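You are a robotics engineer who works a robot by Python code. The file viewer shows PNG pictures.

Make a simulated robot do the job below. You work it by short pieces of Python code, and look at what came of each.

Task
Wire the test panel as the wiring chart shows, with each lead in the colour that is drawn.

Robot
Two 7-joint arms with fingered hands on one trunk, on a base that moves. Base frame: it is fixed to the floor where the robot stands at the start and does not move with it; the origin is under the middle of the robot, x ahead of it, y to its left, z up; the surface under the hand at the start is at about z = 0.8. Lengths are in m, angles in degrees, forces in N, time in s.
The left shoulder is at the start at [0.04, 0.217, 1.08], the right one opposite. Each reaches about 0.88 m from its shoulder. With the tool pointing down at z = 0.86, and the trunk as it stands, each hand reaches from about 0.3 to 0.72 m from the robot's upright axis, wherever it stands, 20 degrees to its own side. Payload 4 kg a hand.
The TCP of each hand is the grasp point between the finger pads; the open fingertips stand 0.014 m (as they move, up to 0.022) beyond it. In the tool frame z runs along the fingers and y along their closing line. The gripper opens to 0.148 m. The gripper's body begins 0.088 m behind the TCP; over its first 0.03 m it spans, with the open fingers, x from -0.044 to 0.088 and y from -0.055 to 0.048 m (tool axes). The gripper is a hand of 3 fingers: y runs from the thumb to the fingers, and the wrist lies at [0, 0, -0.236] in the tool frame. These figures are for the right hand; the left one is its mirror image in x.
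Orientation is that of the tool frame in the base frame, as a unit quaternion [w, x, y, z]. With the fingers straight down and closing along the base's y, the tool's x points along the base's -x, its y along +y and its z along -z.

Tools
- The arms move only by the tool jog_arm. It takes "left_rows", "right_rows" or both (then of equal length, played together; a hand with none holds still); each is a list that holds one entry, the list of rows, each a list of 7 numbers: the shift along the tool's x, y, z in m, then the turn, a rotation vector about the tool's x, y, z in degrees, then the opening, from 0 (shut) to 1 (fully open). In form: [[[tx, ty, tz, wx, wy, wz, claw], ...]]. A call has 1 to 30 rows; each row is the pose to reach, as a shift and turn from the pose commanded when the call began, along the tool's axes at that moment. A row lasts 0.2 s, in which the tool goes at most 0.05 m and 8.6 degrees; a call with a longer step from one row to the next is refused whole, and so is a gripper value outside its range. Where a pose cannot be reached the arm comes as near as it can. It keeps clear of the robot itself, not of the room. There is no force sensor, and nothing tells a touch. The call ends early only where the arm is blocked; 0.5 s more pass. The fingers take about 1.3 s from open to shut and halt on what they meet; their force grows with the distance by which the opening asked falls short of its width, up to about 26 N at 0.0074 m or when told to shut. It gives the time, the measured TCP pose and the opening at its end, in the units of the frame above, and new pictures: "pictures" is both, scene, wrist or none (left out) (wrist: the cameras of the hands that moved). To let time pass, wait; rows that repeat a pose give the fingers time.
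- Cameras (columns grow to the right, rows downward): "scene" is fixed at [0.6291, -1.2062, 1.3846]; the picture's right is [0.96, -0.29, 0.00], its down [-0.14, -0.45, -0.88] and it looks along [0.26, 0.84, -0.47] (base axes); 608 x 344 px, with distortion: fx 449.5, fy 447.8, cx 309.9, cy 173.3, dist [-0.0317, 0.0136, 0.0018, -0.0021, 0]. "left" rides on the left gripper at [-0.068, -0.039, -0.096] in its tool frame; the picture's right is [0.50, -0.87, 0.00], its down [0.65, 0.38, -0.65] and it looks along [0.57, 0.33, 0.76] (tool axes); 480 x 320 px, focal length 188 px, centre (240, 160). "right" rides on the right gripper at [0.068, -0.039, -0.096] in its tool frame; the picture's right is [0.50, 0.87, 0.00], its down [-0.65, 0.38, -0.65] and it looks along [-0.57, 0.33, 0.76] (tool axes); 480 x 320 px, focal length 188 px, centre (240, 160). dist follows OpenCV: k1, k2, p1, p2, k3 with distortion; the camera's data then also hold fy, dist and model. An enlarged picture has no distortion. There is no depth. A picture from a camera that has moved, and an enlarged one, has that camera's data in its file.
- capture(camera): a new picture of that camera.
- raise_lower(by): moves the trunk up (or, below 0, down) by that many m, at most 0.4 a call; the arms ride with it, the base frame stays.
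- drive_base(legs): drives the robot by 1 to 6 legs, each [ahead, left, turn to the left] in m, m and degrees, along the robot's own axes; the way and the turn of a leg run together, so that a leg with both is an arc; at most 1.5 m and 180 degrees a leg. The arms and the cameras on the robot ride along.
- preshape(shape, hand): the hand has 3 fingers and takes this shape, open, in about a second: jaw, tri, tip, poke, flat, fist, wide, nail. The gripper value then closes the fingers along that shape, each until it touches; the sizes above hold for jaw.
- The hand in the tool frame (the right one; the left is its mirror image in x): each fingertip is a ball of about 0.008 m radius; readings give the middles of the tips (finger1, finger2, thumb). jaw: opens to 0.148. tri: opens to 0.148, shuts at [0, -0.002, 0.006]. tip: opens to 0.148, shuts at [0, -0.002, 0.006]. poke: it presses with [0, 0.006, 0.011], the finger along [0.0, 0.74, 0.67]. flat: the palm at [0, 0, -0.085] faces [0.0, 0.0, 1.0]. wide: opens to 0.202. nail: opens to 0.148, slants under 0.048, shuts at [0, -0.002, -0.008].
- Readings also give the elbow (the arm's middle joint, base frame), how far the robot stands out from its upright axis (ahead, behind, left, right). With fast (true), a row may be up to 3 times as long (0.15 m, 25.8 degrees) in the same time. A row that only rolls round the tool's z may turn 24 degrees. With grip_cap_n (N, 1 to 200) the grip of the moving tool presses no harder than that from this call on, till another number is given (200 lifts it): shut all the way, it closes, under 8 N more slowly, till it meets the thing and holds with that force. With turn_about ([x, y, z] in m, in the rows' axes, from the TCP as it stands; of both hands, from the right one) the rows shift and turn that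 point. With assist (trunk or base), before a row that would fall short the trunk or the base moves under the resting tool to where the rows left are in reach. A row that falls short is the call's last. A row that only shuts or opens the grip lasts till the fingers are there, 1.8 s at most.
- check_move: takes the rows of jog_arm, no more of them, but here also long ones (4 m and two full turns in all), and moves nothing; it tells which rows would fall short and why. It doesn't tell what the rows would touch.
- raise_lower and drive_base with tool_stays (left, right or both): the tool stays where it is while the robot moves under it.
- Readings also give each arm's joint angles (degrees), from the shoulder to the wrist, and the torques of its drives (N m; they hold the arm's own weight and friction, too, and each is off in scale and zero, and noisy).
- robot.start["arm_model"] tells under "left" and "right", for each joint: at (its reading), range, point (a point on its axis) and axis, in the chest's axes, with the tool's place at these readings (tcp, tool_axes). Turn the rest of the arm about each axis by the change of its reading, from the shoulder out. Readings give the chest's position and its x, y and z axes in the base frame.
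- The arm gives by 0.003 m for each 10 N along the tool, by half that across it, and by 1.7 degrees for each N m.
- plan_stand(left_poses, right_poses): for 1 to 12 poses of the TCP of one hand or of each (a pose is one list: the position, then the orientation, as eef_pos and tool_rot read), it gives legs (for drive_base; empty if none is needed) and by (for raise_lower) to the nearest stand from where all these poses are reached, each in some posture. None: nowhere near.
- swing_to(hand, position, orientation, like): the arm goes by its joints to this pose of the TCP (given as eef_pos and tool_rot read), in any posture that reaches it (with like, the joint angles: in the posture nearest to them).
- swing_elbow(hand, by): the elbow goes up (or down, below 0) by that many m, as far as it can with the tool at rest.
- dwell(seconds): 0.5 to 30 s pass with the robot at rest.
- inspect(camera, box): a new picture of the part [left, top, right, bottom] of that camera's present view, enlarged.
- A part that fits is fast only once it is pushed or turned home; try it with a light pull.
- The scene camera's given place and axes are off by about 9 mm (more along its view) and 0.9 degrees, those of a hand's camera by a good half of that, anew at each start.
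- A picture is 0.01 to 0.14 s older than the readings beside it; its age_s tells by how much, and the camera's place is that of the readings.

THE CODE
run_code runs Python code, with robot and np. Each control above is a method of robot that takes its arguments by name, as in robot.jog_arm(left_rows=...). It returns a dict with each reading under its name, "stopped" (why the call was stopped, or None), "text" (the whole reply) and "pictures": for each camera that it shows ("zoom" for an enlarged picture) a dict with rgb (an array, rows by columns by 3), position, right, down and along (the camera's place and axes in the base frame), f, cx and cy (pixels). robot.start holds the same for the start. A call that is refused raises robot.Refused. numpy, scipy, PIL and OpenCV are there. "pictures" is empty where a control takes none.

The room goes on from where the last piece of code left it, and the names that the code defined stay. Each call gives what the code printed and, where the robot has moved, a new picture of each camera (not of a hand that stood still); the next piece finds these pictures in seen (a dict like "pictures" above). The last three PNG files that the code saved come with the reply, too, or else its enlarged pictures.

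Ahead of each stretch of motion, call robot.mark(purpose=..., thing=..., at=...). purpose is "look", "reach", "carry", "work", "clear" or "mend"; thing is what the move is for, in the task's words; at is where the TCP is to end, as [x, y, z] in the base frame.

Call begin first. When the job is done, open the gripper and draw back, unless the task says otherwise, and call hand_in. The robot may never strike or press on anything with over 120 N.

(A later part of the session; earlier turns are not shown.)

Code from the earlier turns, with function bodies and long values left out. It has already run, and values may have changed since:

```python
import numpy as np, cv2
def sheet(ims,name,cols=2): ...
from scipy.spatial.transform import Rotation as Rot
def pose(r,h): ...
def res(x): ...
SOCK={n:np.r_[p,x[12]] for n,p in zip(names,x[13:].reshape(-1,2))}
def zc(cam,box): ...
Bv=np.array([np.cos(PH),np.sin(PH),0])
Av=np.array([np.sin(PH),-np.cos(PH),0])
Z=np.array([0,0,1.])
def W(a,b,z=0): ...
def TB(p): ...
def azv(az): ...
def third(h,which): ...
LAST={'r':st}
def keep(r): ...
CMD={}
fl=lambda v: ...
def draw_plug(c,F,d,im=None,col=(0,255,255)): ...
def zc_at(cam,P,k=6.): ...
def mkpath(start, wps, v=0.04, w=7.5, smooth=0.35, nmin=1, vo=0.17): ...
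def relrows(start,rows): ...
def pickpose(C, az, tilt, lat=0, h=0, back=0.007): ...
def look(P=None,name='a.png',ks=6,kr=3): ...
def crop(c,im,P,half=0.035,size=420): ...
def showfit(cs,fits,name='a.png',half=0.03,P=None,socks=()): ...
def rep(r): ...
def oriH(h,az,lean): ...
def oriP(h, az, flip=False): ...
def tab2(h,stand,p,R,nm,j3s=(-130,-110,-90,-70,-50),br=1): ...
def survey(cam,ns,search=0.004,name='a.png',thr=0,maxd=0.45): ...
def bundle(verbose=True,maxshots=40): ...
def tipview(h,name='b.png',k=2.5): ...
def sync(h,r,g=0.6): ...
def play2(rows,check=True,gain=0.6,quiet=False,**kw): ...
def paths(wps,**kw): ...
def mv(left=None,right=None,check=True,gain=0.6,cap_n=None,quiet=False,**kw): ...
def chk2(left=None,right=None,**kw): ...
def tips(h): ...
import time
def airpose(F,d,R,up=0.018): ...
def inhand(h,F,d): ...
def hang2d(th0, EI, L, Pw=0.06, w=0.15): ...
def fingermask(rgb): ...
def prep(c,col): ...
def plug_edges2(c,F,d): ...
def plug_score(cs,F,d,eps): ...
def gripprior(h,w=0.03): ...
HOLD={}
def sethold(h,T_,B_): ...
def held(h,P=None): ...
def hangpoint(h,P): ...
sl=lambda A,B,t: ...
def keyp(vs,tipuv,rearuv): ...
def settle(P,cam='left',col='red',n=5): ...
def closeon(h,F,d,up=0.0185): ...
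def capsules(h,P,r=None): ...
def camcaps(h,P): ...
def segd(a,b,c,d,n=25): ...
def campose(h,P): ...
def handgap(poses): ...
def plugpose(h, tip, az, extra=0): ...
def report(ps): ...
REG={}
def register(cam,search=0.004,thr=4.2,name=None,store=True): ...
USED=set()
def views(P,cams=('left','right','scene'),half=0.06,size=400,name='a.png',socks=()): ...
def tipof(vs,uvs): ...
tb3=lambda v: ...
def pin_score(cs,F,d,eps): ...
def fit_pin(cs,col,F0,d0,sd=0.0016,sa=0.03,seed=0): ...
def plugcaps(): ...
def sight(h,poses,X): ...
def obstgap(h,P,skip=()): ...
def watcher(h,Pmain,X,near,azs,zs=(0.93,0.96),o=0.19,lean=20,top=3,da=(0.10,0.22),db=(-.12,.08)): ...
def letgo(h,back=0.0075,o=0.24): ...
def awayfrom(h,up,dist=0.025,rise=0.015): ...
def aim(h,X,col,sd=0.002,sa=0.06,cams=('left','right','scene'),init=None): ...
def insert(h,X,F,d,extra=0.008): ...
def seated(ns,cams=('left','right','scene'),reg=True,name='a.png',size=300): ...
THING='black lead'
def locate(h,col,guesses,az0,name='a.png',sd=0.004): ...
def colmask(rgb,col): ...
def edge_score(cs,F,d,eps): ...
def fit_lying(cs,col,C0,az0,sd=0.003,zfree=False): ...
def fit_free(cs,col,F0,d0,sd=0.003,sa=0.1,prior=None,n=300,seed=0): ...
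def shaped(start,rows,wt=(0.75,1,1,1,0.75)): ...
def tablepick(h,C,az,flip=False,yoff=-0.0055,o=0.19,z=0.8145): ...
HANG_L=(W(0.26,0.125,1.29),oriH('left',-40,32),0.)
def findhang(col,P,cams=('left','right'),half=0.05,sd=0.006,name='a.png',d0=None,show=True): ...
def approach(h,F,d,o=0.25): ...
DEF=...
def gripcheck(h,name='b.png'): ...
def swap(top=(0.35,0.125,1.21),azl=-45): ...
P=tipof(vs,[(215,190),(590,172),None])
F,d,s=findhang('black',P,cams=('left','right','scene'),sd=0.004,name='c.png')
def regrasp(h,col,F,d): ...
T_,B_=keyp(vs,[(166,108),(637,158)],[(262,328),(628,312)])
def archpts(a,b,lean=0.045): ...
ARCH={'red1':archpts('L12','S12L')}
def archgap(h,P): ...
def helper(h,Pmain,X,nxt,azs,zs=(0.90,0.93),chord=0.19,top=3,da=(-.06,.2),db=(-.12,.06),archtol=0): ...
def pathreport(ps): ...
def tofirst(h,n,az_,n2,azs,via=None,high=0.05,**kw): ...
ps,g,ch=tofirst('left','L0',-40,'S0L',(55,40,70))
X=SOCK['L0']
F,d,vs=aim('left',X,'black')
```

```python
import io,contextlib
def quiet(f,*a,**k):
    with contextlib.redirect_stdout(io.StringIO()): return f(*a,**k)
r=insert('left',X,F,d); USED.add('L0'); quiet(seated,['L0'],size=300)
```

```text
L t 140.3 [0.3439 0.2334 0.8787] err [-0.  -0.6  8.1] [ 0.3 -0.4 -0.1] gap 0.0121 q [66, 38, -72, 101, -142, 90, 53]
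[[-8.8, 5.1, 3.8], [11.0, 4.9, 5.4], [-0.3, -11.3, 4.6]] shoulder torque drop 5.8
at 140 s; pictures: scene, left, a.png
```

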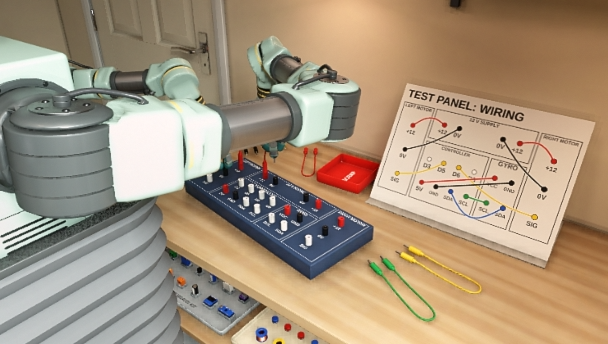

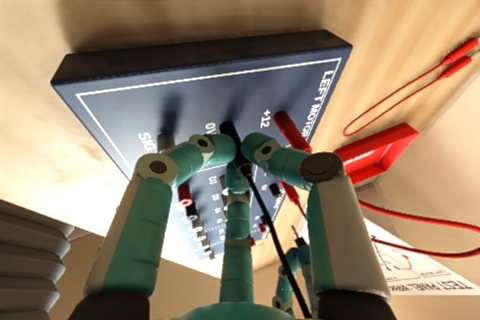

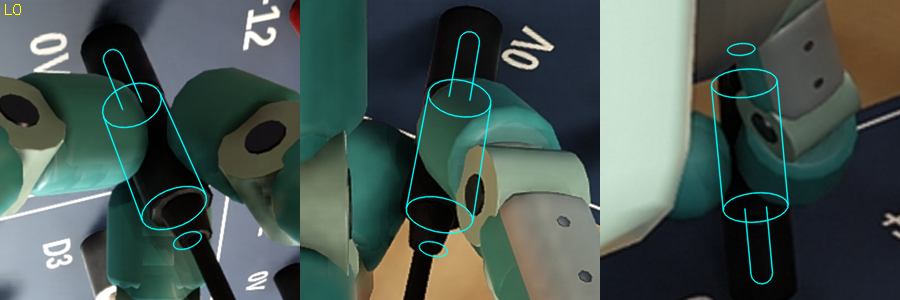

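```python
def watcher(h,Pmain,X,near,azs,zs=(0.93,0.96,0.99),o=0.19,lean=20,top=2,da=(0.10,0.26),db=(-.14,.08),archtol=5):
    oth='left' if h=='right' else 'right'; sg=1 if h=='right' else -1; out=[]; cm=campose(oth,Pmain)['position']; r1=(X-cm)/np.linalg.norm(X-cm)
    for a in np.arange(da[0],da[1],0.02):
        for b in np.arange(db[0],db[1],0.02):
            for z in zs:
                p=np.r_[(X+sg*a*Av+b*Bv)[:2],z]
                if np.linalg.norm(p-near[0])>0.11: continue
                for az_ in azs:
                    P=(p,oriH(h,az_,lean),o); ps={oth:Pmain,h:P}; m,u,v=sight(h,ps,X+0.006*Z)
                    if m<3 or not(20<u<460 and 20<v<300): continue
                    c=campose(h,P)['position']; r2=(X-c)/np.linalg.norm(X-c); ang=np.degrees(np.arccos(abs(r1@r2)))
                    out.append((min(m,9)+min(ang,70)/10-np.linalg.norm(p-near[0])*60-np.degrees(Rot.from_matrix(P[1]@near[1].T).magnitude())/15,p,az_,m,ang,P))
    out.sort(key=lambda t:-t[0]); res=[]
    for t in out[:40]:
        g=handgap({oth:Pmain,h:t[5]})
        if g>0.04 and obstgap(h,t[5])>15 and min(list(archgap(h,t[5]).values())+[99])>archtol:
            res.append(t); print(round(t[0],1),TB(t[1]).round(3),t[2],'clear',t[3],'angle',round(t[4]),'gap',g)
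            if len(res)>=top: break
    return res[0][5]
def retreat_pts(h,back=0.0075,o=0.22):
    p,R,_=CMD[h]; p=p+back*Z; low=R@third(h,'F'); low[2]=0; low/=np.linalg.norm(low)
    up=(p-0.035*R[:,2]+0.012*low,R,o); return up,(up[0]+0.025*low+0.015*Z,R,o)
def letgo(h,back=0.0075,o=0.22):
    p,R,_=CMD[h]; robot.mark(purpose='clear',thing=THING,at=fl(p+0.05*Z))
    play2({h:[(p+0.5*back*Z,R,0.),(p+back*Z,R,0.),(p+back*Z,R,o)]},gain=0)
def tosecond(h,n,az_,azs,high=0.025,**kw):
    # h still holds its plug; the other hand lets go and watches
    o='left' if h=='right' else 'right'; X=SOCK[n]; PM=(*plugpose(h,X+0.011*Z,az_),0.); up,aw=retreat_pts(o)
    PW=watcher(o,PM,X,(aw[0],aw[1]),azs,**kw); keepc=CMD[o]; CMD[o]=[keepc[0]+0.0075*Z,keepc[1],0.22]
    pre=np.r_[PM[0][:2]+0.3*(CMD[h][0]-PM[0])[:2],max(PM[0][2]+high,0.5*(CMD[h][0][2]+PM[0][2]))]
    ps=paths({o:[up,aw,PW],h:[(pre,sl(CMD[h][1],PM[1],.8),0.),PM]},v=0.018,w=5,smooth=0.6); CMD[o]=keepc; g,ch=pathreport(ps); assert g>0.015
    letgo(o); robot.mark(purpose='carry',thing=THING+' to socket '+n,at=fl(PM[0])); play2(ps)
tosecond('right','S0L',60,(-25,-40,-55)); X=SOCK['S0L']; F,d,vs=aim('right',X,'black')
```

```text
13.7 [0.317 0.198 0.93 ] -25 clear 8.1 angle 84 gap 0.086
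13.6 [0.297 0.178 0.93 ] -25 clear 9.9 angle 82 gap 0.113
left post gap 3.5 arches {'red1': 23}
right post gap 19.0 arches {'red1': 16}
rows 8 min gap 0.07 chord 0.155 0.184
L t 141.9 [0.3444 0.2334 0.8777] err [ 0.5 -0.6 -0.4] [0.1 0.  0.1] gap 0.0316 q [66, 38, -73, 102, -141, 91, 54]
L t 144.1 [0.3166 0.1985 0.9286] err [-0.7  0.2 -1.4] [ 0.1 -0.   0.1] gap 0.0264 q [71, 43, -72, 115, -147, 103, 71]
R t 144.1 [0.4768 0.2793 0.9077] err [-2.4  0.7  0.2] [-0.  -0.1  0. ] gap 0.0108 q [81, 14, -86, 75, -125, 88, 35]
left {'5V': (-0.4, 0.6), 'D3': (-0.2, 0.6), 'D5': (-0.2, 0.5), 'D6': (-0.1, 0.5), 'D9': (0.1, 0.6), 'GND': (-0.3, 0.3), 'LSIG': (-0.6, 0.7), 'S0L': (-0.1, 1.0), 'SCL': (-0.2, 0.6), 'SDA': (-0.2, 0.6), 'VCC': (0.0, 0.4), 'gSCL': (-0.3, 0.6), 'gSDA': (-0.1, 0.6)}
  reg [ 0.1 -0.7 -0.2 -0.7  1.  -0.1] worst 1.0
right {'5V': (-1.4, -0.7), 'D3': (-1.1, -0.7), 'D6': (-0.7, -0.7), 'D9': (-0.6, -0.8), 'LSIG': (-1.8, -1.0), 'S0L': (-1.0, -0.3), 'SCL': (-0.8, -0.8), 'SDA': (-1.0, -0.8)}
  reg [ 0.5 -0.2 -0.4 -0.8 -0.8  0.4] worst 0.8
tip-socket [-0.9  1.6 10.1] tilt [-0.7 -1. ] 1.82
tip-socket [-0.9  1.6 10.1] tilt [-1.1 -0.9] 1.83
at 144 s; pictures: scene, right, left, a.png
```

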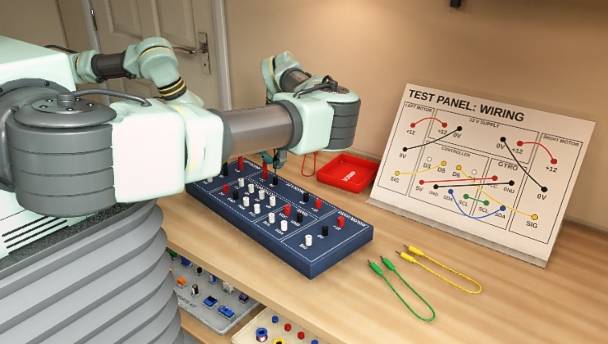

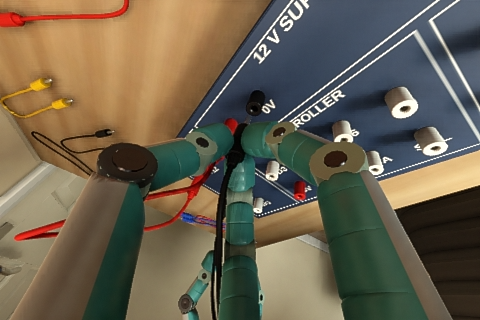

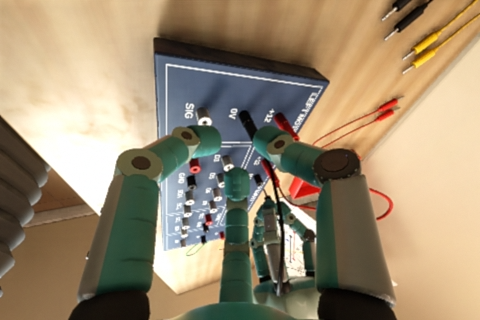

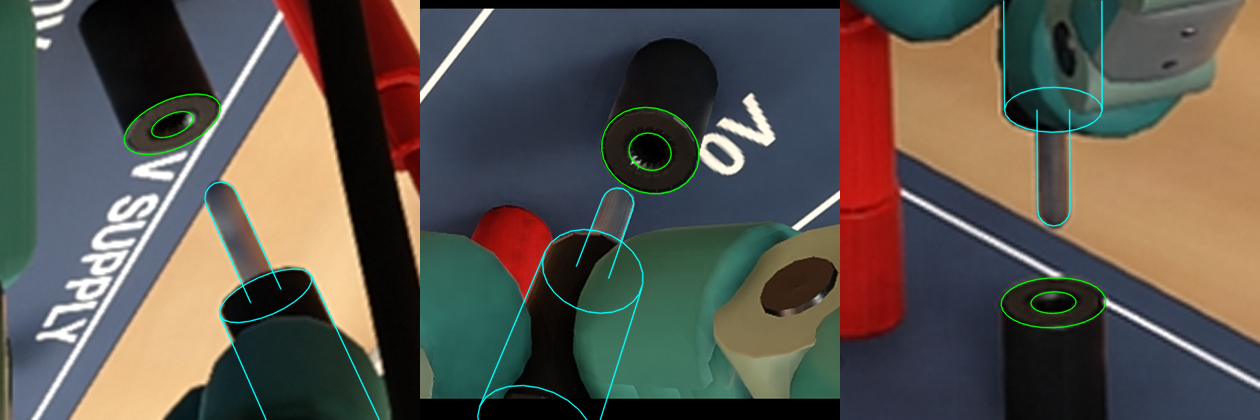

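```python
r=insert('right',X,F,d); USED.add('S0L'); quiet(seated,['S0L','L0'],size=260)
```

```text
R t 146.2 [0.4797 0.2786 0.8824] err [1.  1.2 8.9] [ 0.4 -0.1 -0.2] gap 0.0115 q [79, 14, -86, 74, -126, 85, 35]
[[9.2, 6.0, 3.7], [-10.2, 6.3, 5.2], [-0.4, -11.8, 5.1]] shoulder torque drop 5.5
at 146 s; pictures: scene, right, a.png
```

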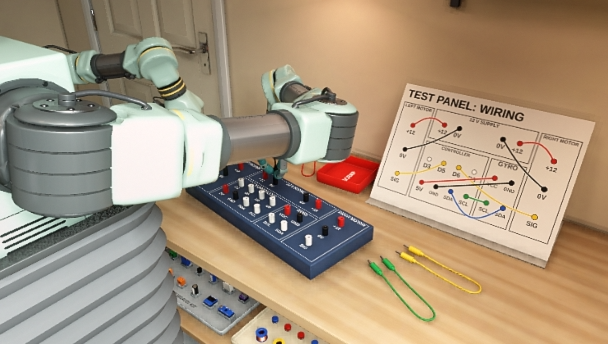

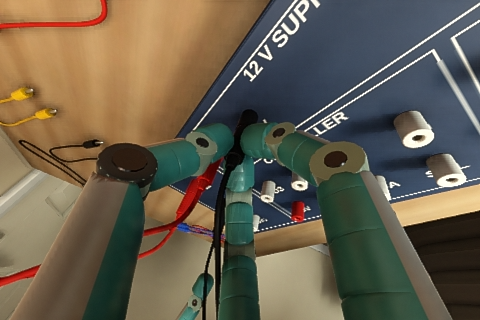

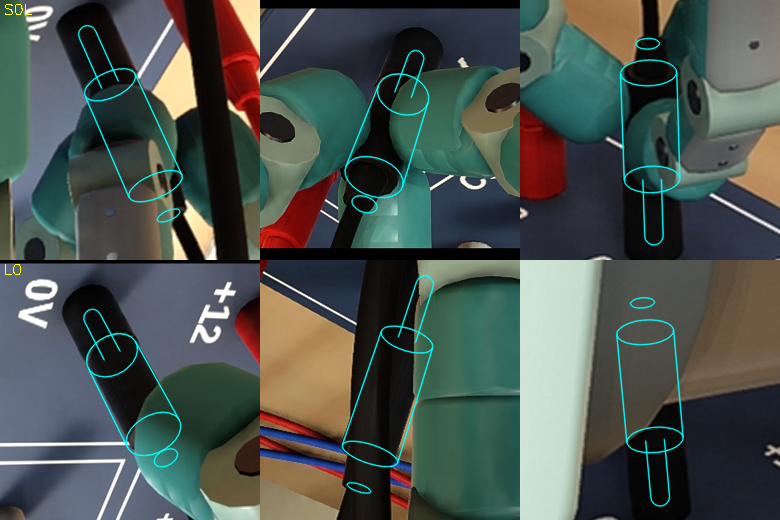

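```python
ARCH['black1']=archpts('L0','S0L',0.015)
up,aw=retreat_pts('right'); letgo('right')
READY_R=(W(0.50,0.10,1.05),oriH('right',40,32),0.33)
Rp=oriP('left',-5)
ps=paths({'left':[(W(0.09,0.085,0.96),Rp,0.19)],'right':[up,aw,READY_R]},v=0.035,smooth=0.6); pathreport(ps)
THING='second red lead'; robot.mark(purpose='reach',thing=THING,at=fl(W(0.08,0.072,0.80)))
r=play2(ps)
sheet([zc('left',[120,0,400,186])['rgb'],zc_at('right',W(0.07,0.15,0.805),6)['rgb'],zc_at('left',W(0.075,0.15,0.805),3)['rgb']],'a.png',cols=3)
```

```text
R t 147.4 [0.4811 0.2793 0.8812] err [2.5 2.  0.2] [ 0.   0.1 -0.2] gap 0.0344 q [79, 14, -87, 74, -126, 85, 35]
left post gap 45.4 arches {'red1': 85, 'black1': 36}
right post gap 3.3 arches {'red1': 24, 'black1': 7}
rows 9 min gap 0.103 chord 0.206 0.42
L t 149.8 [0.0902 0.085  0.9606] err [ 0.2 -0.   0.6] [ 0.1 -0.1  0. ] gap 0.0271 q [70, 72, -65, 116, -135, 121, 86]
R t 149.8 [0.5025 0.1013 1.0499] err [ 2.5  1.3 -0.1] [ 0.1  0.2 -0.2] gap 0.0493 q [87, 29, -74, 136, -145, 107, 91]
at 150 s; pictures: scene, right, left, a.png
```

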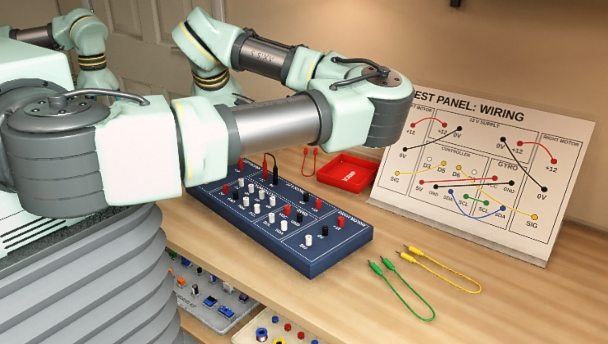

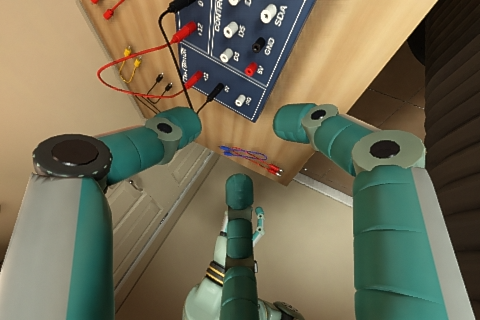

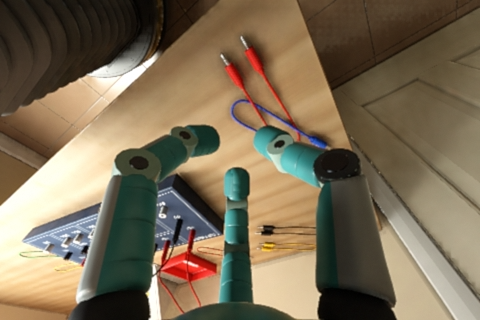

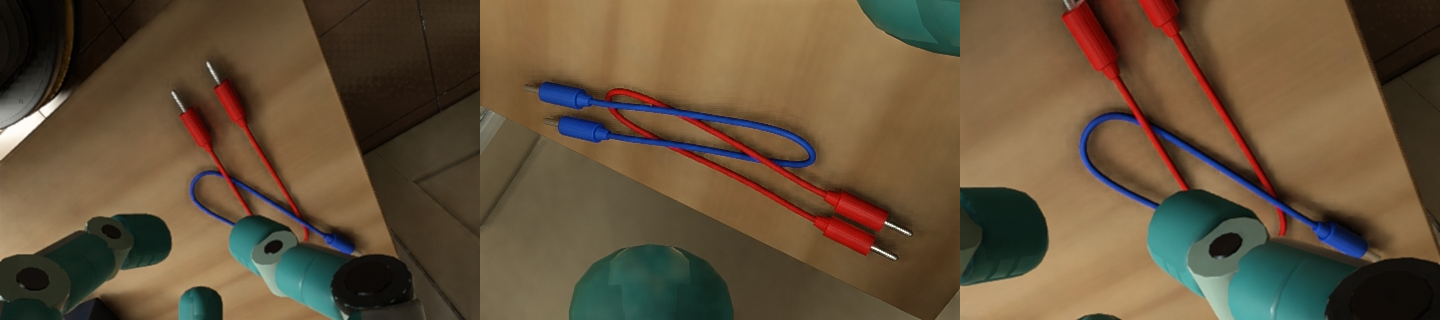

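```python
def nail(h='left'):
    keep(robot.preshape(shape='nail',hand=h)); CMD[h][2]=1.0
nail()
r=mv([(W(0.062,0.072,0.865),Rp,0.2)],v=0.02,vo=0.12,cap_n=200)
REG.clear(); pl=locate('left','red',[(0.057,0.072),(0.088,0.072)],-5)
```

```text
L t 153.0 [0.0629 0.0712 0.8648] err [ 0.9 -0.8 -0.2] [ 0.1 -0.2 -0.1] gap 0.0422 q [54, 74, -65, 113, -134, 102, 90]
[0.0553 0.0706 0.806 ] -0.7 0.91
[0.0855 0.0709 0.806 ] -2.4 1.01
at 153 s; pictures: scene, left, a.png
```

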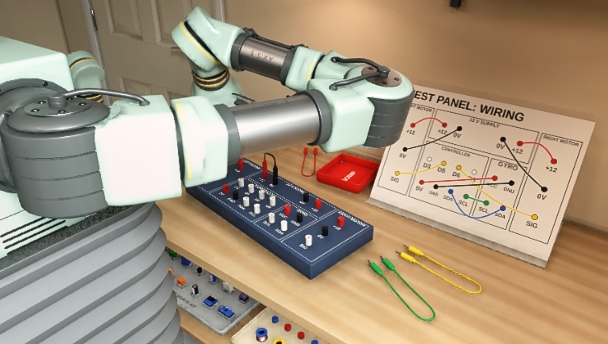

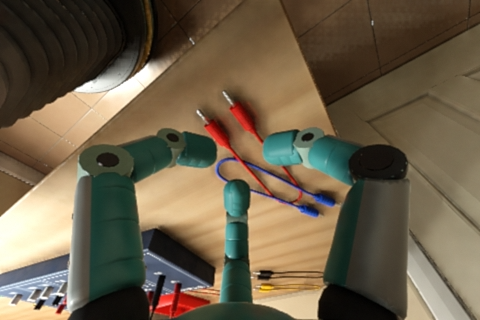

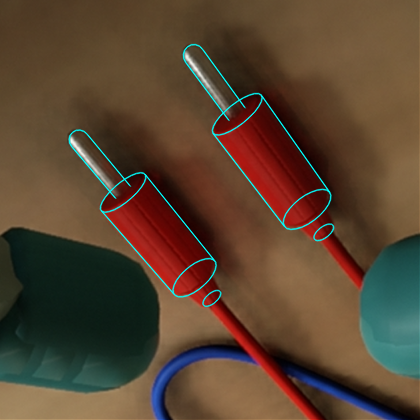

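```python
def nailpick(h,C,az,flip=False,yoff=-0.0045,o=0.19,z=0.7988,xoff=0.001):
    R=oriP(h,az,flip); pm,Rm=pose(LAST['r'],h); dxy=(CMD[h][0]-pm)*np.array([1,1,0]); p=np.r_[C[:2],z]-yoff*R[:,1]-xoff*azv(az)*(-1 if flip else 1)+dxy
    robot.mark(purpose='reach',thing=THING,at=fl(p))
    r=mv(**{h:[(p+0.025*Z,R,o),(p,R,o)]},v=0.016,gain=0,smooth=0.3); print(tips(h))
    r=play2({h:[(p,R,0.0)]},gain=0,grip_cap_n=5); print(tips(h))
    robot.mark(purpose='carry',thing=THING,at=fl(p+0.4*Z))
    play2({h:[(p+s*Z,R,0.0) for s in(0.006,0.014,0.022,0.03)]}); t=np.array(tips(h)); sep=t[:2,1].mean()-t[2,1]; print(tips(h),'separation %.1f'%sep)
    pm,Rm=pose(LAST['r'],h); views(pm-0.006*Rm[:,2],(h,),half=0.04,size=320); return sep>22
ok=nailpick('left',pl[0][0],-1.5); print(ok)
```

```text
L t 154.8 [0.0598 0.0695 0.7991] err [ 0.4 -2.2  0.3] [-0.3  0.   0.2] gap 0.0285 q [46, 72, -66, 107, -135, 92, 96]
[[-19.0, 10.7, -8.1], [18.8, 11.0, -9.5], [-0.2, -21.8, -8.4]]
L t 155.7 [0.0592 0.0702 0.7995] err [-0.3 -1.6  0.7] [-0.1 -0.   0.2] gap 0.0164 q [46, 72, -66, 107, -135, 92, 96]
[[-13.6, 8.4, -7.7], [13.9, 7.6, -8.6], [0.1, -16.9, -7.0]]
L t 157.0 [0.0579 0.0699 0.8283] err [-1.6 -1.9 -0.5] [-0.3  0.   0.2] gap 0.0162 q [49, 73, -65, 110, -134, 96, 95]
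[[-13.3, 8.0, -9.2], [12.0, 8.3, -9.3], [0.1, -16.9, -7.0]] separation 25.0
True
at 157 s; pictures: scene, left, a.png
```

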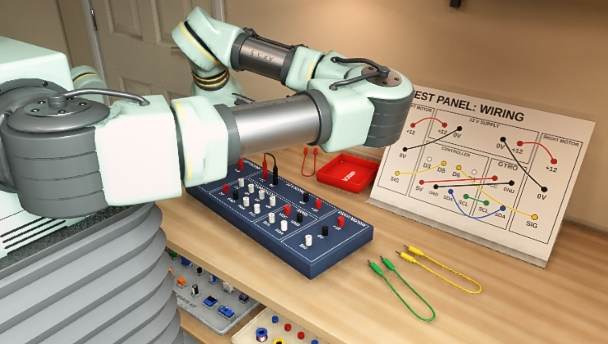

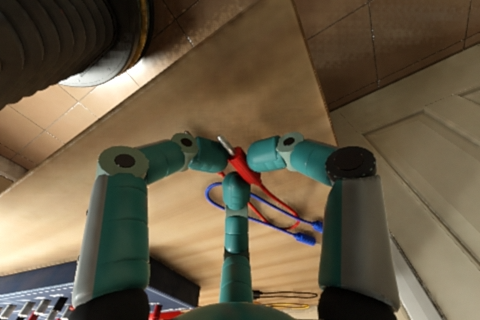

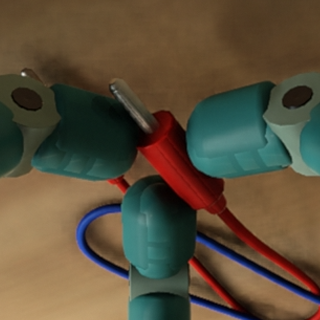

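```python
R0_=CMD['left'][1]
r=mv([(W(0.13,0.07,0.99),sl(R0_,HANG_L[1],0.45),0.)],v=0.022,w=5); print(tips('left'))
sheet([zc_at('right',W(0.1,0.15,0.84),3.5)['rgb'],zc_at('left',W(0.09,0.16,0.81),2)['rgb']],'a.png')
```

```text
L t 159.6 [0.1329 0.0706 0.9906] err [2.9 0.6 0.6] [ 0.1 -0.1  0.2] gap 0.0162 q [67, 78, -58, 131, -129, 105, 77]
[[-13.3, 8.0, -9.2], [12.7, 7.1, -9.4], [0.7, -15.9, -9.2]]
at 160 s; pictures: scene, left, a.png
```

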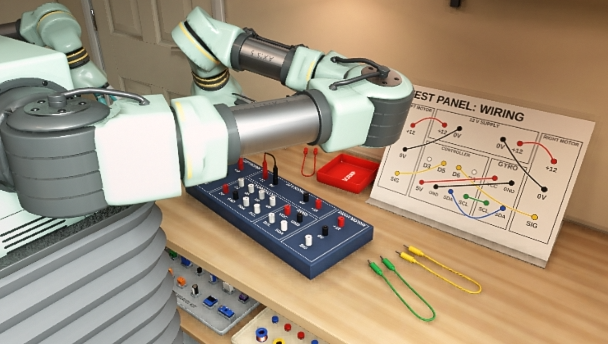

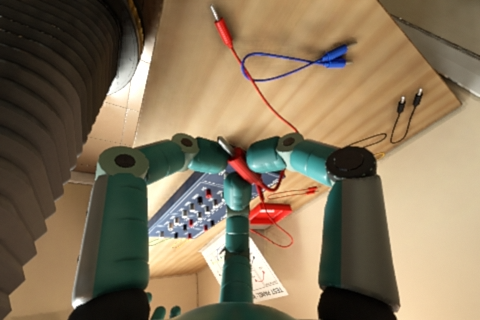

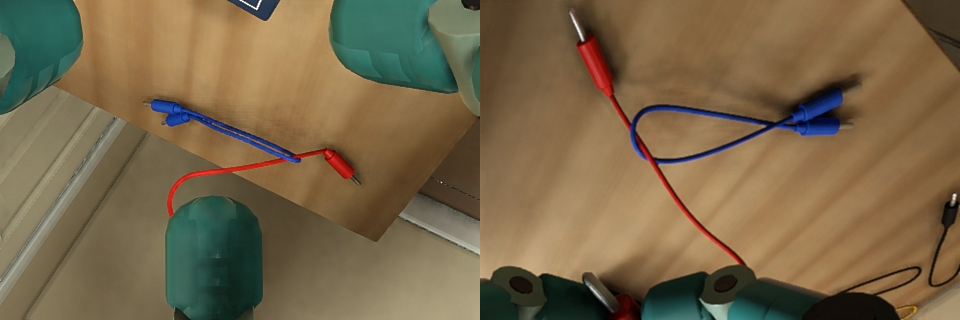

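```python
R0_=CMD['left'][1]
r=mv([(W(0.07,0.10,1.07),sl(R0_,HANG_L[1],0.6),0.),(W(0.05,0.11,1.16),HANG_L[1],0.)],v=0.018,w=5,smooth=1.0); print(tips('left'))
time.sleep(3.6)
sheet([zc_at('right',W(0.1,0.15,0.87),3.5)['rgb'],zc_at('left',W(0.09,0.16,0.83),2.5)['rgb']],'a.png')
```

```text
L t 163.3 [0.0502 0.1095 1.1591] err [ 0.2 -0.5 -0.9] [0.1 0.2 0.1] gap 0.0162 q [80, 83, -47, 105, -110, 112, 9]
[[-13.3, 8.0, -9.2], [13.4, 6.8, -8.8], [0.7, -15.9, -9.2]]
at 165 s; pictures: scene, left, a.png
```

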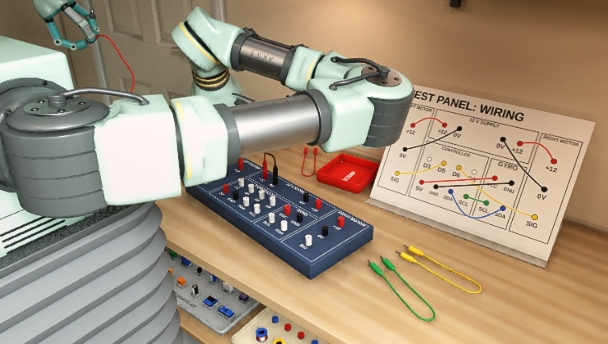

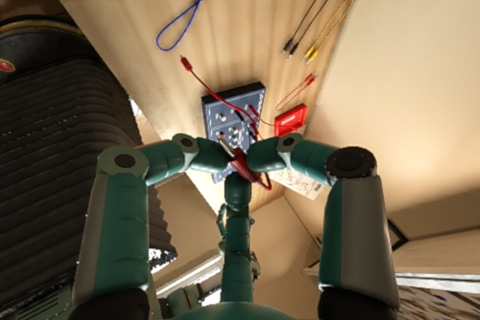

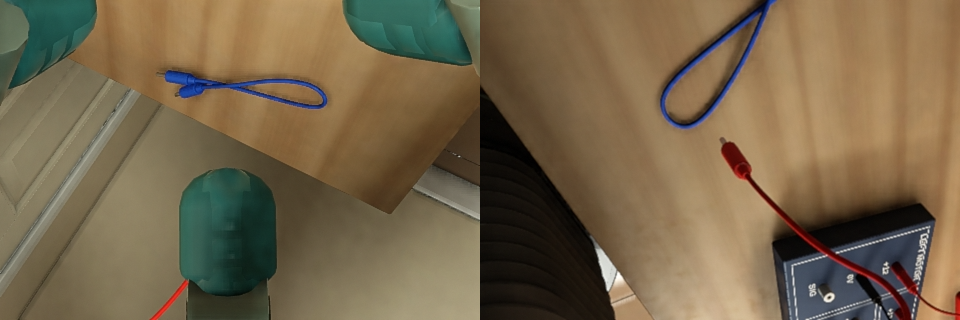

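```python
def tohang(via=(),right=None):
    rows=shaped(tuple(CMD['left']),mkpath(CMD['left'],list(via)+[HANG_L],v=0.037,smooth=1.0))
    rr=mkpath(CMD['right'],[right or (W(0.45,0.10,1.045),oriH('right',40,32),0.33)],nmin=len(rows)); rows=rows+[rows[-1]]*(len(rr)-len(rows))
    ps={'left':rows,'right':rr}; report(ps); robot.mark(purpose='carry',thing=THING,at=fl(HANG_L[0])); play2(ps); t=np.array(tips('left')); print(t.tolist()); assert t[:2,1].mean()-t[2,1]>20
def stage1(col,h='right',P=None):
    P=HANG_L[0]+0.062*Av+0.031*Bv-0.246*Z if P is None else P; settle(P,h,col)
    F,d,s=findhang(col,P,sd=0.007,name='b.png'); assert s>1.3
    approach(h,F,d); settle(F,h,col)
    F2,d2,s=findhang(col,F-0.013*d,sd=0.003,d0=d); c,g=inhand(h,F2,d2); assert s>1.1 and np.linalg.norm(c[:2])<0.009
    closeon(h,0.75*F2+0.25*F,d2); assert gripcheck(h,'c.png')
tohang(); stage1('red')
```

```text
rows 12 min gap 0.202 chord 0.311 0.46
L t 168.4 [0.2604 0.1258 1.29  ] err [0.4 0.8 0. ] [ 0.  -0.2 -0.2] gap 0.0163 q [106, 50, -50, 109, -123, 133, 37]
R t 168.4 [0.4495 0.0983 1.0451] err [-0.5 -1.7  0.1] [-0.   0.1 -0. ] gap 0.0493 q [88, 20, -77, 131, -149, 109, 94]
[[-12.9, 6.6, -8.8], [13.1, 7.0, -8.9], [0.7, -15.9, -9.2]]
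hang [0.3197 0.1502 1.0332] [-1.1  0.3] score [np.float64(1.89), np.float64(1.94)] spread 0.1
R t 172.4 [0.3232 0.1492 1.0571] err [1.  0.9 0.3] [0.1 0.1 0. ] gap 0.0368 q [90, 1, -78, 105, -149, 104, 89]
hang [0.323  0.1509 1.0339] [-1.9  0.5] score [np.float64(1.69), np.float64(1.69)] spread 0.1
right F [10.1  4.7 20.4] d [0.43 0.27 0.86] axis at tips [2.9 0.3 6. ] grip from front 16.7 tilt from vertical [-1.9  0.5]
R t 178.2 [0.3238 0.1485 1.0582] err [-0.7  0.8  1. ] [-0.  0. -0.] gap 0.0087 q [90, 1, -78, 105, -149, 104, 90]
[[9.7, 5.0, 6.6], [-10.0, 5.5, 4.9], [0.9, -12.3, 6.1]]
tip radii [11.  11.9 11.7]
at 178 s; pictures: scene, right, left, b.png, a.png, c.png
```

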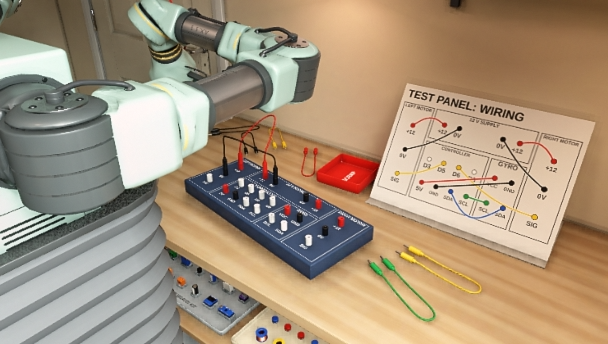

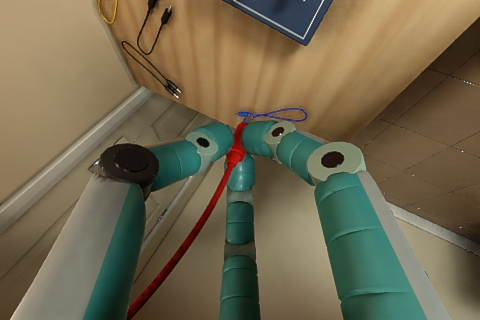

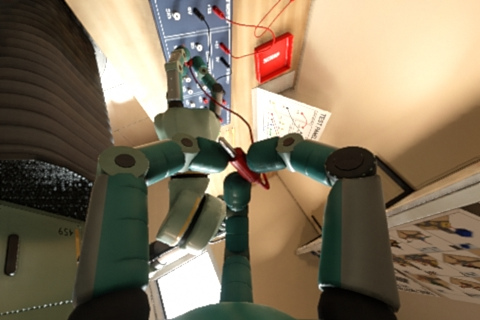

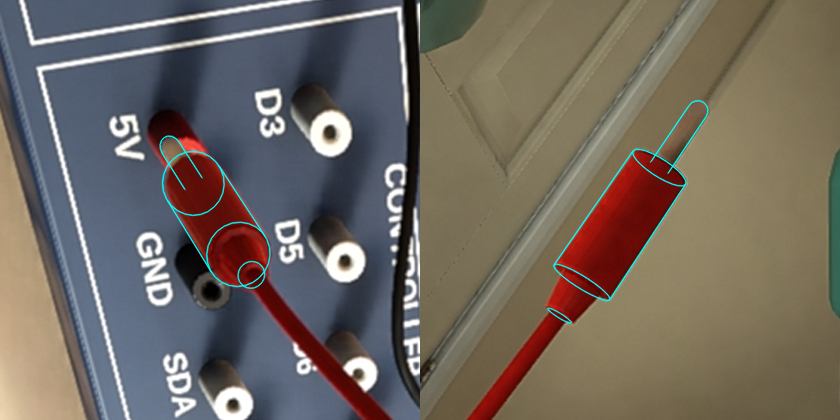

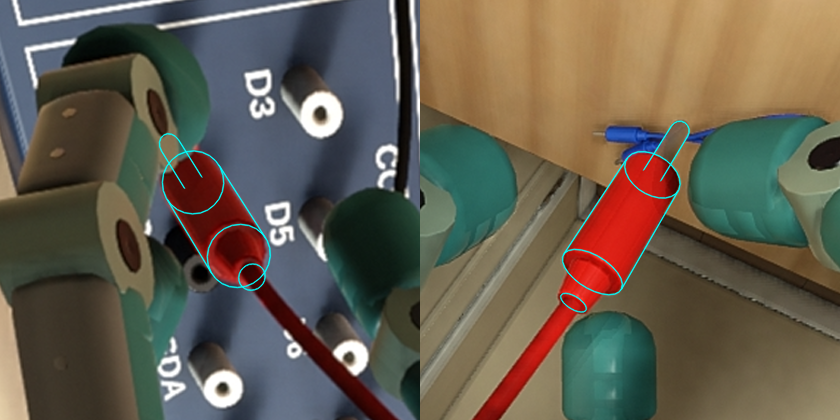

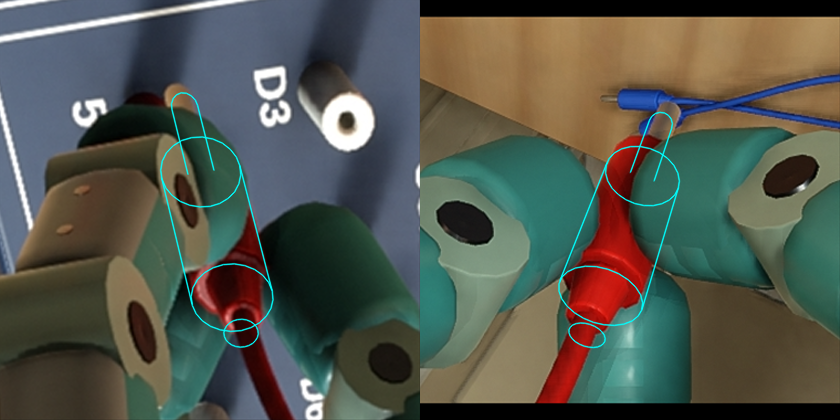

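```python
def findhang(col,P,cams=('left','right'),half=0.05,sd=0.006,name=None,d0=None):
    REG.clear(); vs=views(P,cams,half=half,size=480,name=None); d0=-Z if d0 is None else d0
    fits=[fit_free(vs,col,P+0.013*d0,d0,sd,0.08,seed=s,n=300) for s in(0,1)]; F,d,s=max(fits,key=lambda t:t[2]); LAST['hang']=(vs,F,d)
    print('hang',TB(F),np.degrees([d@Av,d@Bv]).round(1),'score',np.round([f[2] for f in fits],2),'spread',round(1000*np.linalg.norm(fits[0][0]-fits[1][0]),1))
    if name or s<1.2: showfit(vs,[(F,d)],name or 'a.png',0.05,F-0.01*d)
    return F,d,s
np.seterr(invalid='ignore')
def swap(top=(0.35,0.125,1.21),azl=-45):
    Rtop=oriH('right',60,2); ptop=W(*top); Fh=ptop-0.037*Av+0.029*Bv-0.243*Z; RL2=oriH('left',azl,32); pl=airpose(Fh,-Z,RL2,0.017)
    pL,pR=CMD['left'][0],CMD['right'][0]
    L=[((pL+pl)/2-0.085*Av,sl(CMD['left'][1],RL2,.5),0.),(pl,RL2,0.)]; Rr=[((pR+ptop)/2+0.05*Av,sl(CMD['right'][1],Rtop,.5),0.),(ptop,Rtop,0.)]
    ps=paths({'left':L,'right':Rr},v=0.03,smooth=1.2); g,ch=report(ps); assert g>0.015; print(archgap('left',(pl,RL2,1.0)),obstgap('left',(pl,RL2,1.0)))
    robot.mark(purpose='reach',thing='other plug of the '+THING,at=fl(pl)); play2(ps); print(tips('left'),tips('right'))
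    keep(robot.preshape(shape='tip',hand='left')); CMD['left'][2]=1.0
    return Fh
def stage2(col,Fh,h='left'):
    settle(Fh,h,col); F,d,s=findhang(col,Fh+0.013*Z,sd=0.007,name='b.png'); assert s>1.2; inhand(h,F,d)
    assert regrasp(h,col,F,d)
Fh=swap(); stage2('red',Fh)
```

```text
rows 13 min gap 0.053 chord 0.151 0.226
{'red1': 100, 'black1': 74} 125.2
L t 181.5 [0.3107 0.1503 0.9886] err [-0.1 -1.5 -0.5] [0.1 0.3 0.2] gap 0.0164 q [60, 52, -52, 129, -139, 98, 53]
R t 181.5 [0.3505 0.125  1.2099] err [ 0.5 -0.  -0.1] [ 0.3 -0.2  0.2] gap 0.0087 q [118, -8, -82, 65, -112, 127, 33]
[[-12.9, 6.6, -8.8], [13.1, 7.0, -8.9], [0.7, -15.9, -9.2]] [[8.7, 5.4, 5.4], [-10.0, 5.5, 4.9], [0.9, -12.3, 6.1]]
hang [0.3169 0.1633 0.9733] [3.6 3.4] score [1.82 1.82] spread 0.9
left F [ 1.  -5.8 20.4] d [-0.39  0.23  0.89] axis at tips [ 7.2 -9.5  6. ] grip from front 16.1 tilt from vertical [3.6 3.4]
L t 185.4 [0.3112 0.162  0.9963] err [-2.6  1.4 -0.7] [0.1 0.2 0.2] gap 0.0547 q [62, 51, -53, 127, -139, 99, 52]
hang [0.3126 0.1585 0.972 ] [1.1 3.8] score [1.83 1.84] spread 0.1
left F [-10.4  10.1  19.9] d [-0.43  0.21  0.88] axis at tips [-3.7  6.8  6. ] grip from front 15.8 tilt from vertical [1.1 3.8]
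L t 188.0 [0.312  0.1559 0.9986] err [-0.3 -0.   2.4] [0.  0.1 0.1] gap 0.01 q [61, 52, -52, 128, -139, 99, 52]
[[-9.8, 5.1, 4.7], [10.2, 6.0, 5.3], [-0.4, -12.5, 5.2]]
tip radii [11.3 12.1 12. ]
at 188 s; pictures: scene, right, left, b.png
```

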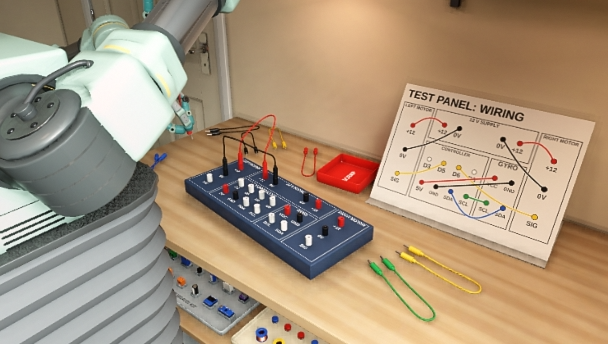

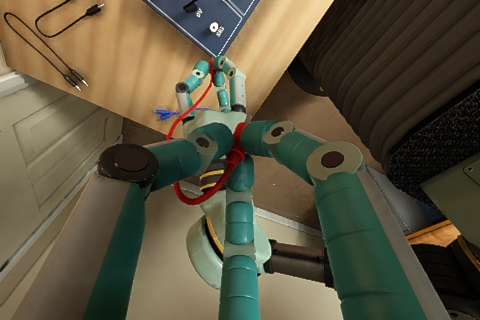

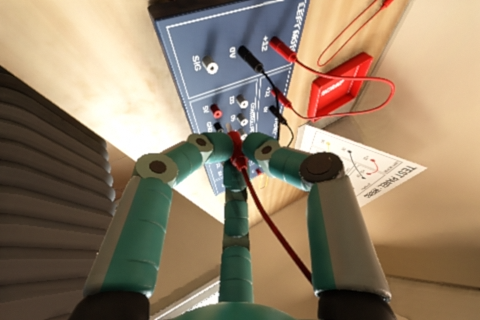

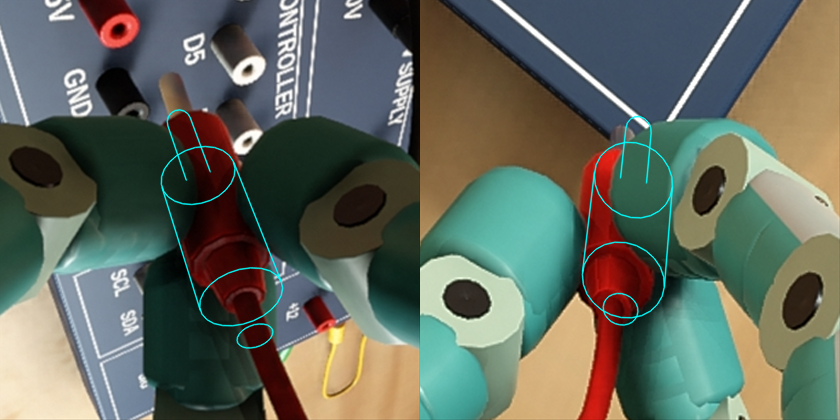

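```python
def manual(h,tipuv,rearuv):
    HOLD[h]=DEF[h]; F,d=held(h); vs=views(F-0.008*d,('left','right'),half=0.032,size=420,name=None); sethold(h,*keyp(vs,tipuv,rearuv))
manual('left',[(172,85),(623,136)],[(243,297),(613,303)])
def tofirst(h,n,az_,n2,azs,viaM=(),viaH=None,high=0.045,**kw):
    o='left' if h=='right' else 'right'; X=SOCK[n]; PM=(*plugpose(h,X+0.011*Z,az_),0.); PH_=helper(o,PM,X,SOCK[n2],azs,**kw)
    A=[(W(*v),sl(CMD[h][1],PM[1],.6),0.) for v in viaM]+[(PM[0]+high*Z+0.025*azv(az_),PM[1],0.),PM]
    if viaH is None: B=[((CMD[o][0]+PH_[0])/2+(0.045*Av if o=='right' else -0.045*Av),sl(CMD[o][1],PH_[1],.6),0.)]
    else: B=[(W(*v),sl(CMD[o][1],PH_[1],(i+1.3)/(len(viaH)+1)),0.) for i,v in enumerate(viaH)]
    ps=paths({h:A,o:B+[PH_]},v=0.035,smooth=1.0); g,ch=pathreport(ps)
    print(robot.check_move(**{k+'_rows':[relrows(CMD[k],v)] for k,v in ps.items()})['text'].split('\n')[0]); return ps,g,ch
ps,g,ch=tofirst('left','S12R',-45,'R12',(40,25,55),viaM=[(0.46,0.15,0.98)],viaH=[(0.56,0.13,1.13),(0.72,0.2,1.03)])
```

```text
len 46.5 res [0. 0.] [0. 0.]
left F [-7.4  2.9 26.6] d [-0.25  0.14  0.96] axis at tips [-2.  -0.1  6. ] grip from front 21.5 tilt from vertical [10.3 11. ]
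11.9 [0.766 0.266 0.9  ] 25 clear 11.2 angle 89 gap 0.051 {}
11.6 [0.706 0.146 0.9  ] 55 clear 11.1 angle 84 gap 0.055 {}
11.6 [0.686 0.146 0.93 ] 40 clear 11.8 angle 77 gap 0.05 {}
left post gap 34.1 arches {'red1': 95, 'black1': 55}
right post gap 87.8 arches {'black1': 210}
rows 17 min gap 0.043 chord 0.142 0.214
every row is in reach
at 188 s; pictures: scene, 992_zoom.png, 994_zoom.png
```

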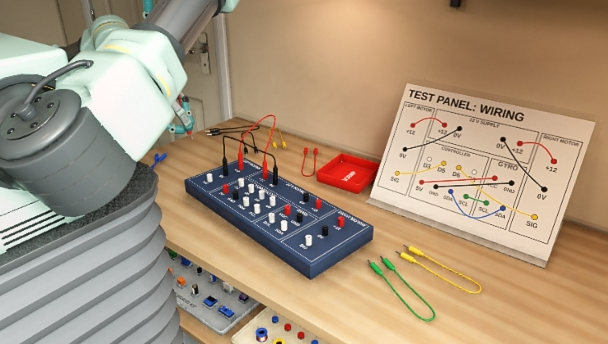

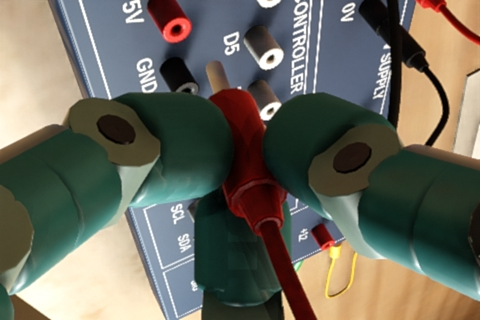

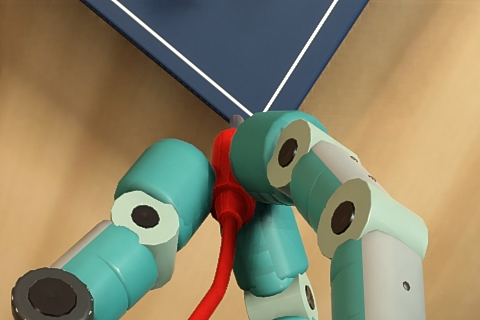

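```python
robot.mark(purpose='carry',thing=THING+' to 12 V SUPPLY +12 (right)',at=fl(ps['left'][-1][0])); r=play2(ps)
def aim(h,X,col,sd=0.002,sa=0.06,cams=('left','right','scene'),init=None):
    for c in('left','right'):
        sv=quiet(register,c); print(c,len(sv),'sockets',np.round(REG[c][0]*1000,1) if c in REG else None)
    vs=views(X+0.013*Z,cams,half=0.026,size=420,name=None); F0,d0=init or held(h)
    fits=[fit_pin(vs,col,F0,d0,sd,sa,seed) for seed in(0,1)]; F,d,s=max(fits,key=lambda t:t[2])
    for F_,d_,s_ in fits: print('tip-socket',tb3(F_+0.016*d_-X),'tilt',np.degrees([d_@Av,d_@Bv]).round(1),round(s_,2))
    showfit(vs,[(F,d)],half=0.026,P=X+0.013*Z,socks=[X]); return F,d,vs
X=SOCK['S12R']; F,d,vs=aim('left',X,'red')
```

```text
L t 192.8 [0.6276 0.2538 0.9114] err [ 1.1  0.2 -0.5] [-0.  -0.1 -0.1] gap 0.0106 q [77, -5, -78, 65, -143, 96, 54]
R t 192.8 [0.7687 0.266  0.9405] err [1.3 0.9 1.1] [ 0.  -0.3 -0.1] gap 0.01 q [81, 49, -81, 93, -129, 93, 50]
left 9 sockets [ 1.3 -1.   0.7 -0.6  0.2 -0.2]
right 2 sockets [ 0.3 -1.   0.  -1.7 -0.1  0.1]
tip-socket [ 2.4  0.4 13.3] tilt [0.2 0.2] 1.52
tip-socket [ 2.4  0.4 13.2] tilt [2.  0.1] 1.55
at 193 s; pictures: scene, right, left, a.png
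```

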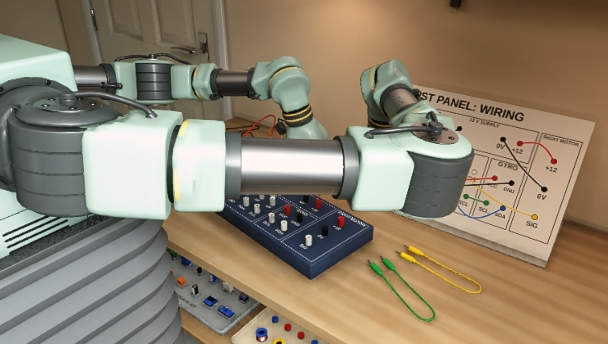

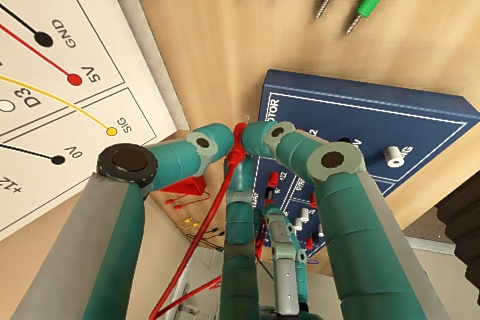

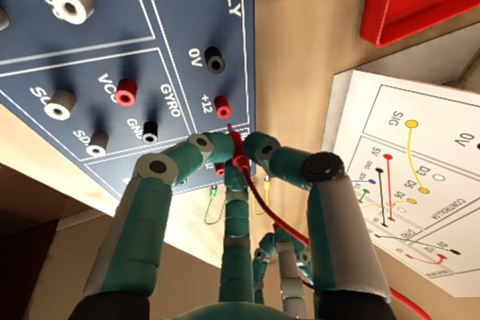

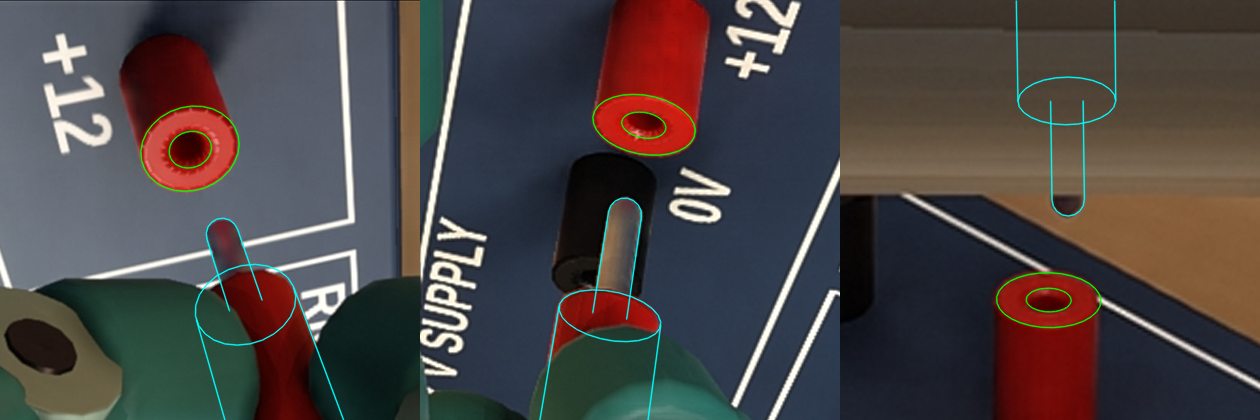

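```python
def depth(n,col,cams=('left','right','scene'),name='b.png'):
    for c in('left','right'): quiet(register,c)
    X=SOCK[n]; vs=views(X+0.018*Z,cams,half=0.028,size=360,name=None)
    for c in vs: prep(c,col)
    zs=np.arange(-0.003,0.014,0.0003); best=[]
    for z in zs: best.append(max(edge_score(vs,X+z*Z+da*Av+db*Bv,-Z,0.0005) for da in(-.0007,0,.0007) for db in(-.0007,0,.0007)))
    k=int(np.argmax(best)); print(n,'proud by %.1f mm'%(1000*zs[k]),'score %.2f, at 0: %.2f, at +4: %.2f'%(best[k],best[10],best[23]))
    if name: sheet([cv2.resize(draw_plug(c,X,-Z),(280,280),interpolation=cv2.INTER_AREA) for c in vs],name,cols=3)
    return zs[k]
def push(h,n,col,F,d):
    r=insert(h,SOCK[n],F,d); USED.add(n); e=pose(r,h)[0][2]-CMD[h][0][2]; z=depth(n,col); assert 0.004<e<0.0115 and z<0.0016,(e,z)
push('left','S12R','red',F,d)
tosecond('right','R12',40,(-25,-40,-55)); X=SOCK['R12']; F,d,vs=aim('right',X,'red')
```

```text
L t 194.9 [0.626  0.2525 0.8828] err [-0.2 -0.9  8.4] [-0.  -0.4  0. ] gap 0.0115 q [74, -7, -80, 62, -144, 94, 54]
[[-9.1, 4.6, 3.9], [8.4, 3.4, 5.2], [-1.1, -14.0, 4.9]] shoulder torque drop 5.6
S12R proud by 0.3 mm score 0.92, at 0: 0.85, at +4: 0.46
12.3 [0.566 0.246 0.93 ] -25 clear 14.9 angle 88 gap 0.049
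12.3 [0.566 0.266 0.93 ] -40 clear 9.3 angle 87 gap 0.056
left post gap 3.0 arches {'black1': 47, 'red1': 88}
right post gap 30.4 arches {}
rows 9 min gap 0.036 chord 0.14 0.15
L t 197.3 [0.628  0.2518 0.88  ] err [ 1.9 -1.6 -1.9] [-0.1 -0.1 -0.1] gap 0.0325 q [75, -7, -80, 62, -144, 94, 54]
L t 199.8 [0.5675 0.2456 0.9308] err [ 1.8 -0.4  0.8] [-0.3  0.3 -0.1] gap 0.0291 q [81, 5, -85, 84, -145, 98, 84]
R t 199.8 [0.7061 0.2238 0.9074] err [-1.5 -1.8 -0.1] [0.  0.2 0.1] gap 0.0094 q [77, 48, -82, 102, -130, 89, 48]
left 8 sockets [ 0.8 -0.8  0.5  0.5  0.6  1.2]
right 6 sockets [-0.1 -0.7 -0.6 -0.7 -0.2 -2.2]
tip-socket [-0.5  1.   8. ] tilt [-2.7  2. ] 1.38
tip-socket [-0.2  1.   8.1] tilt [-0.8  2.2] 1.33
at 200 s; pictures: scene, right, left, b.png, a.png
```

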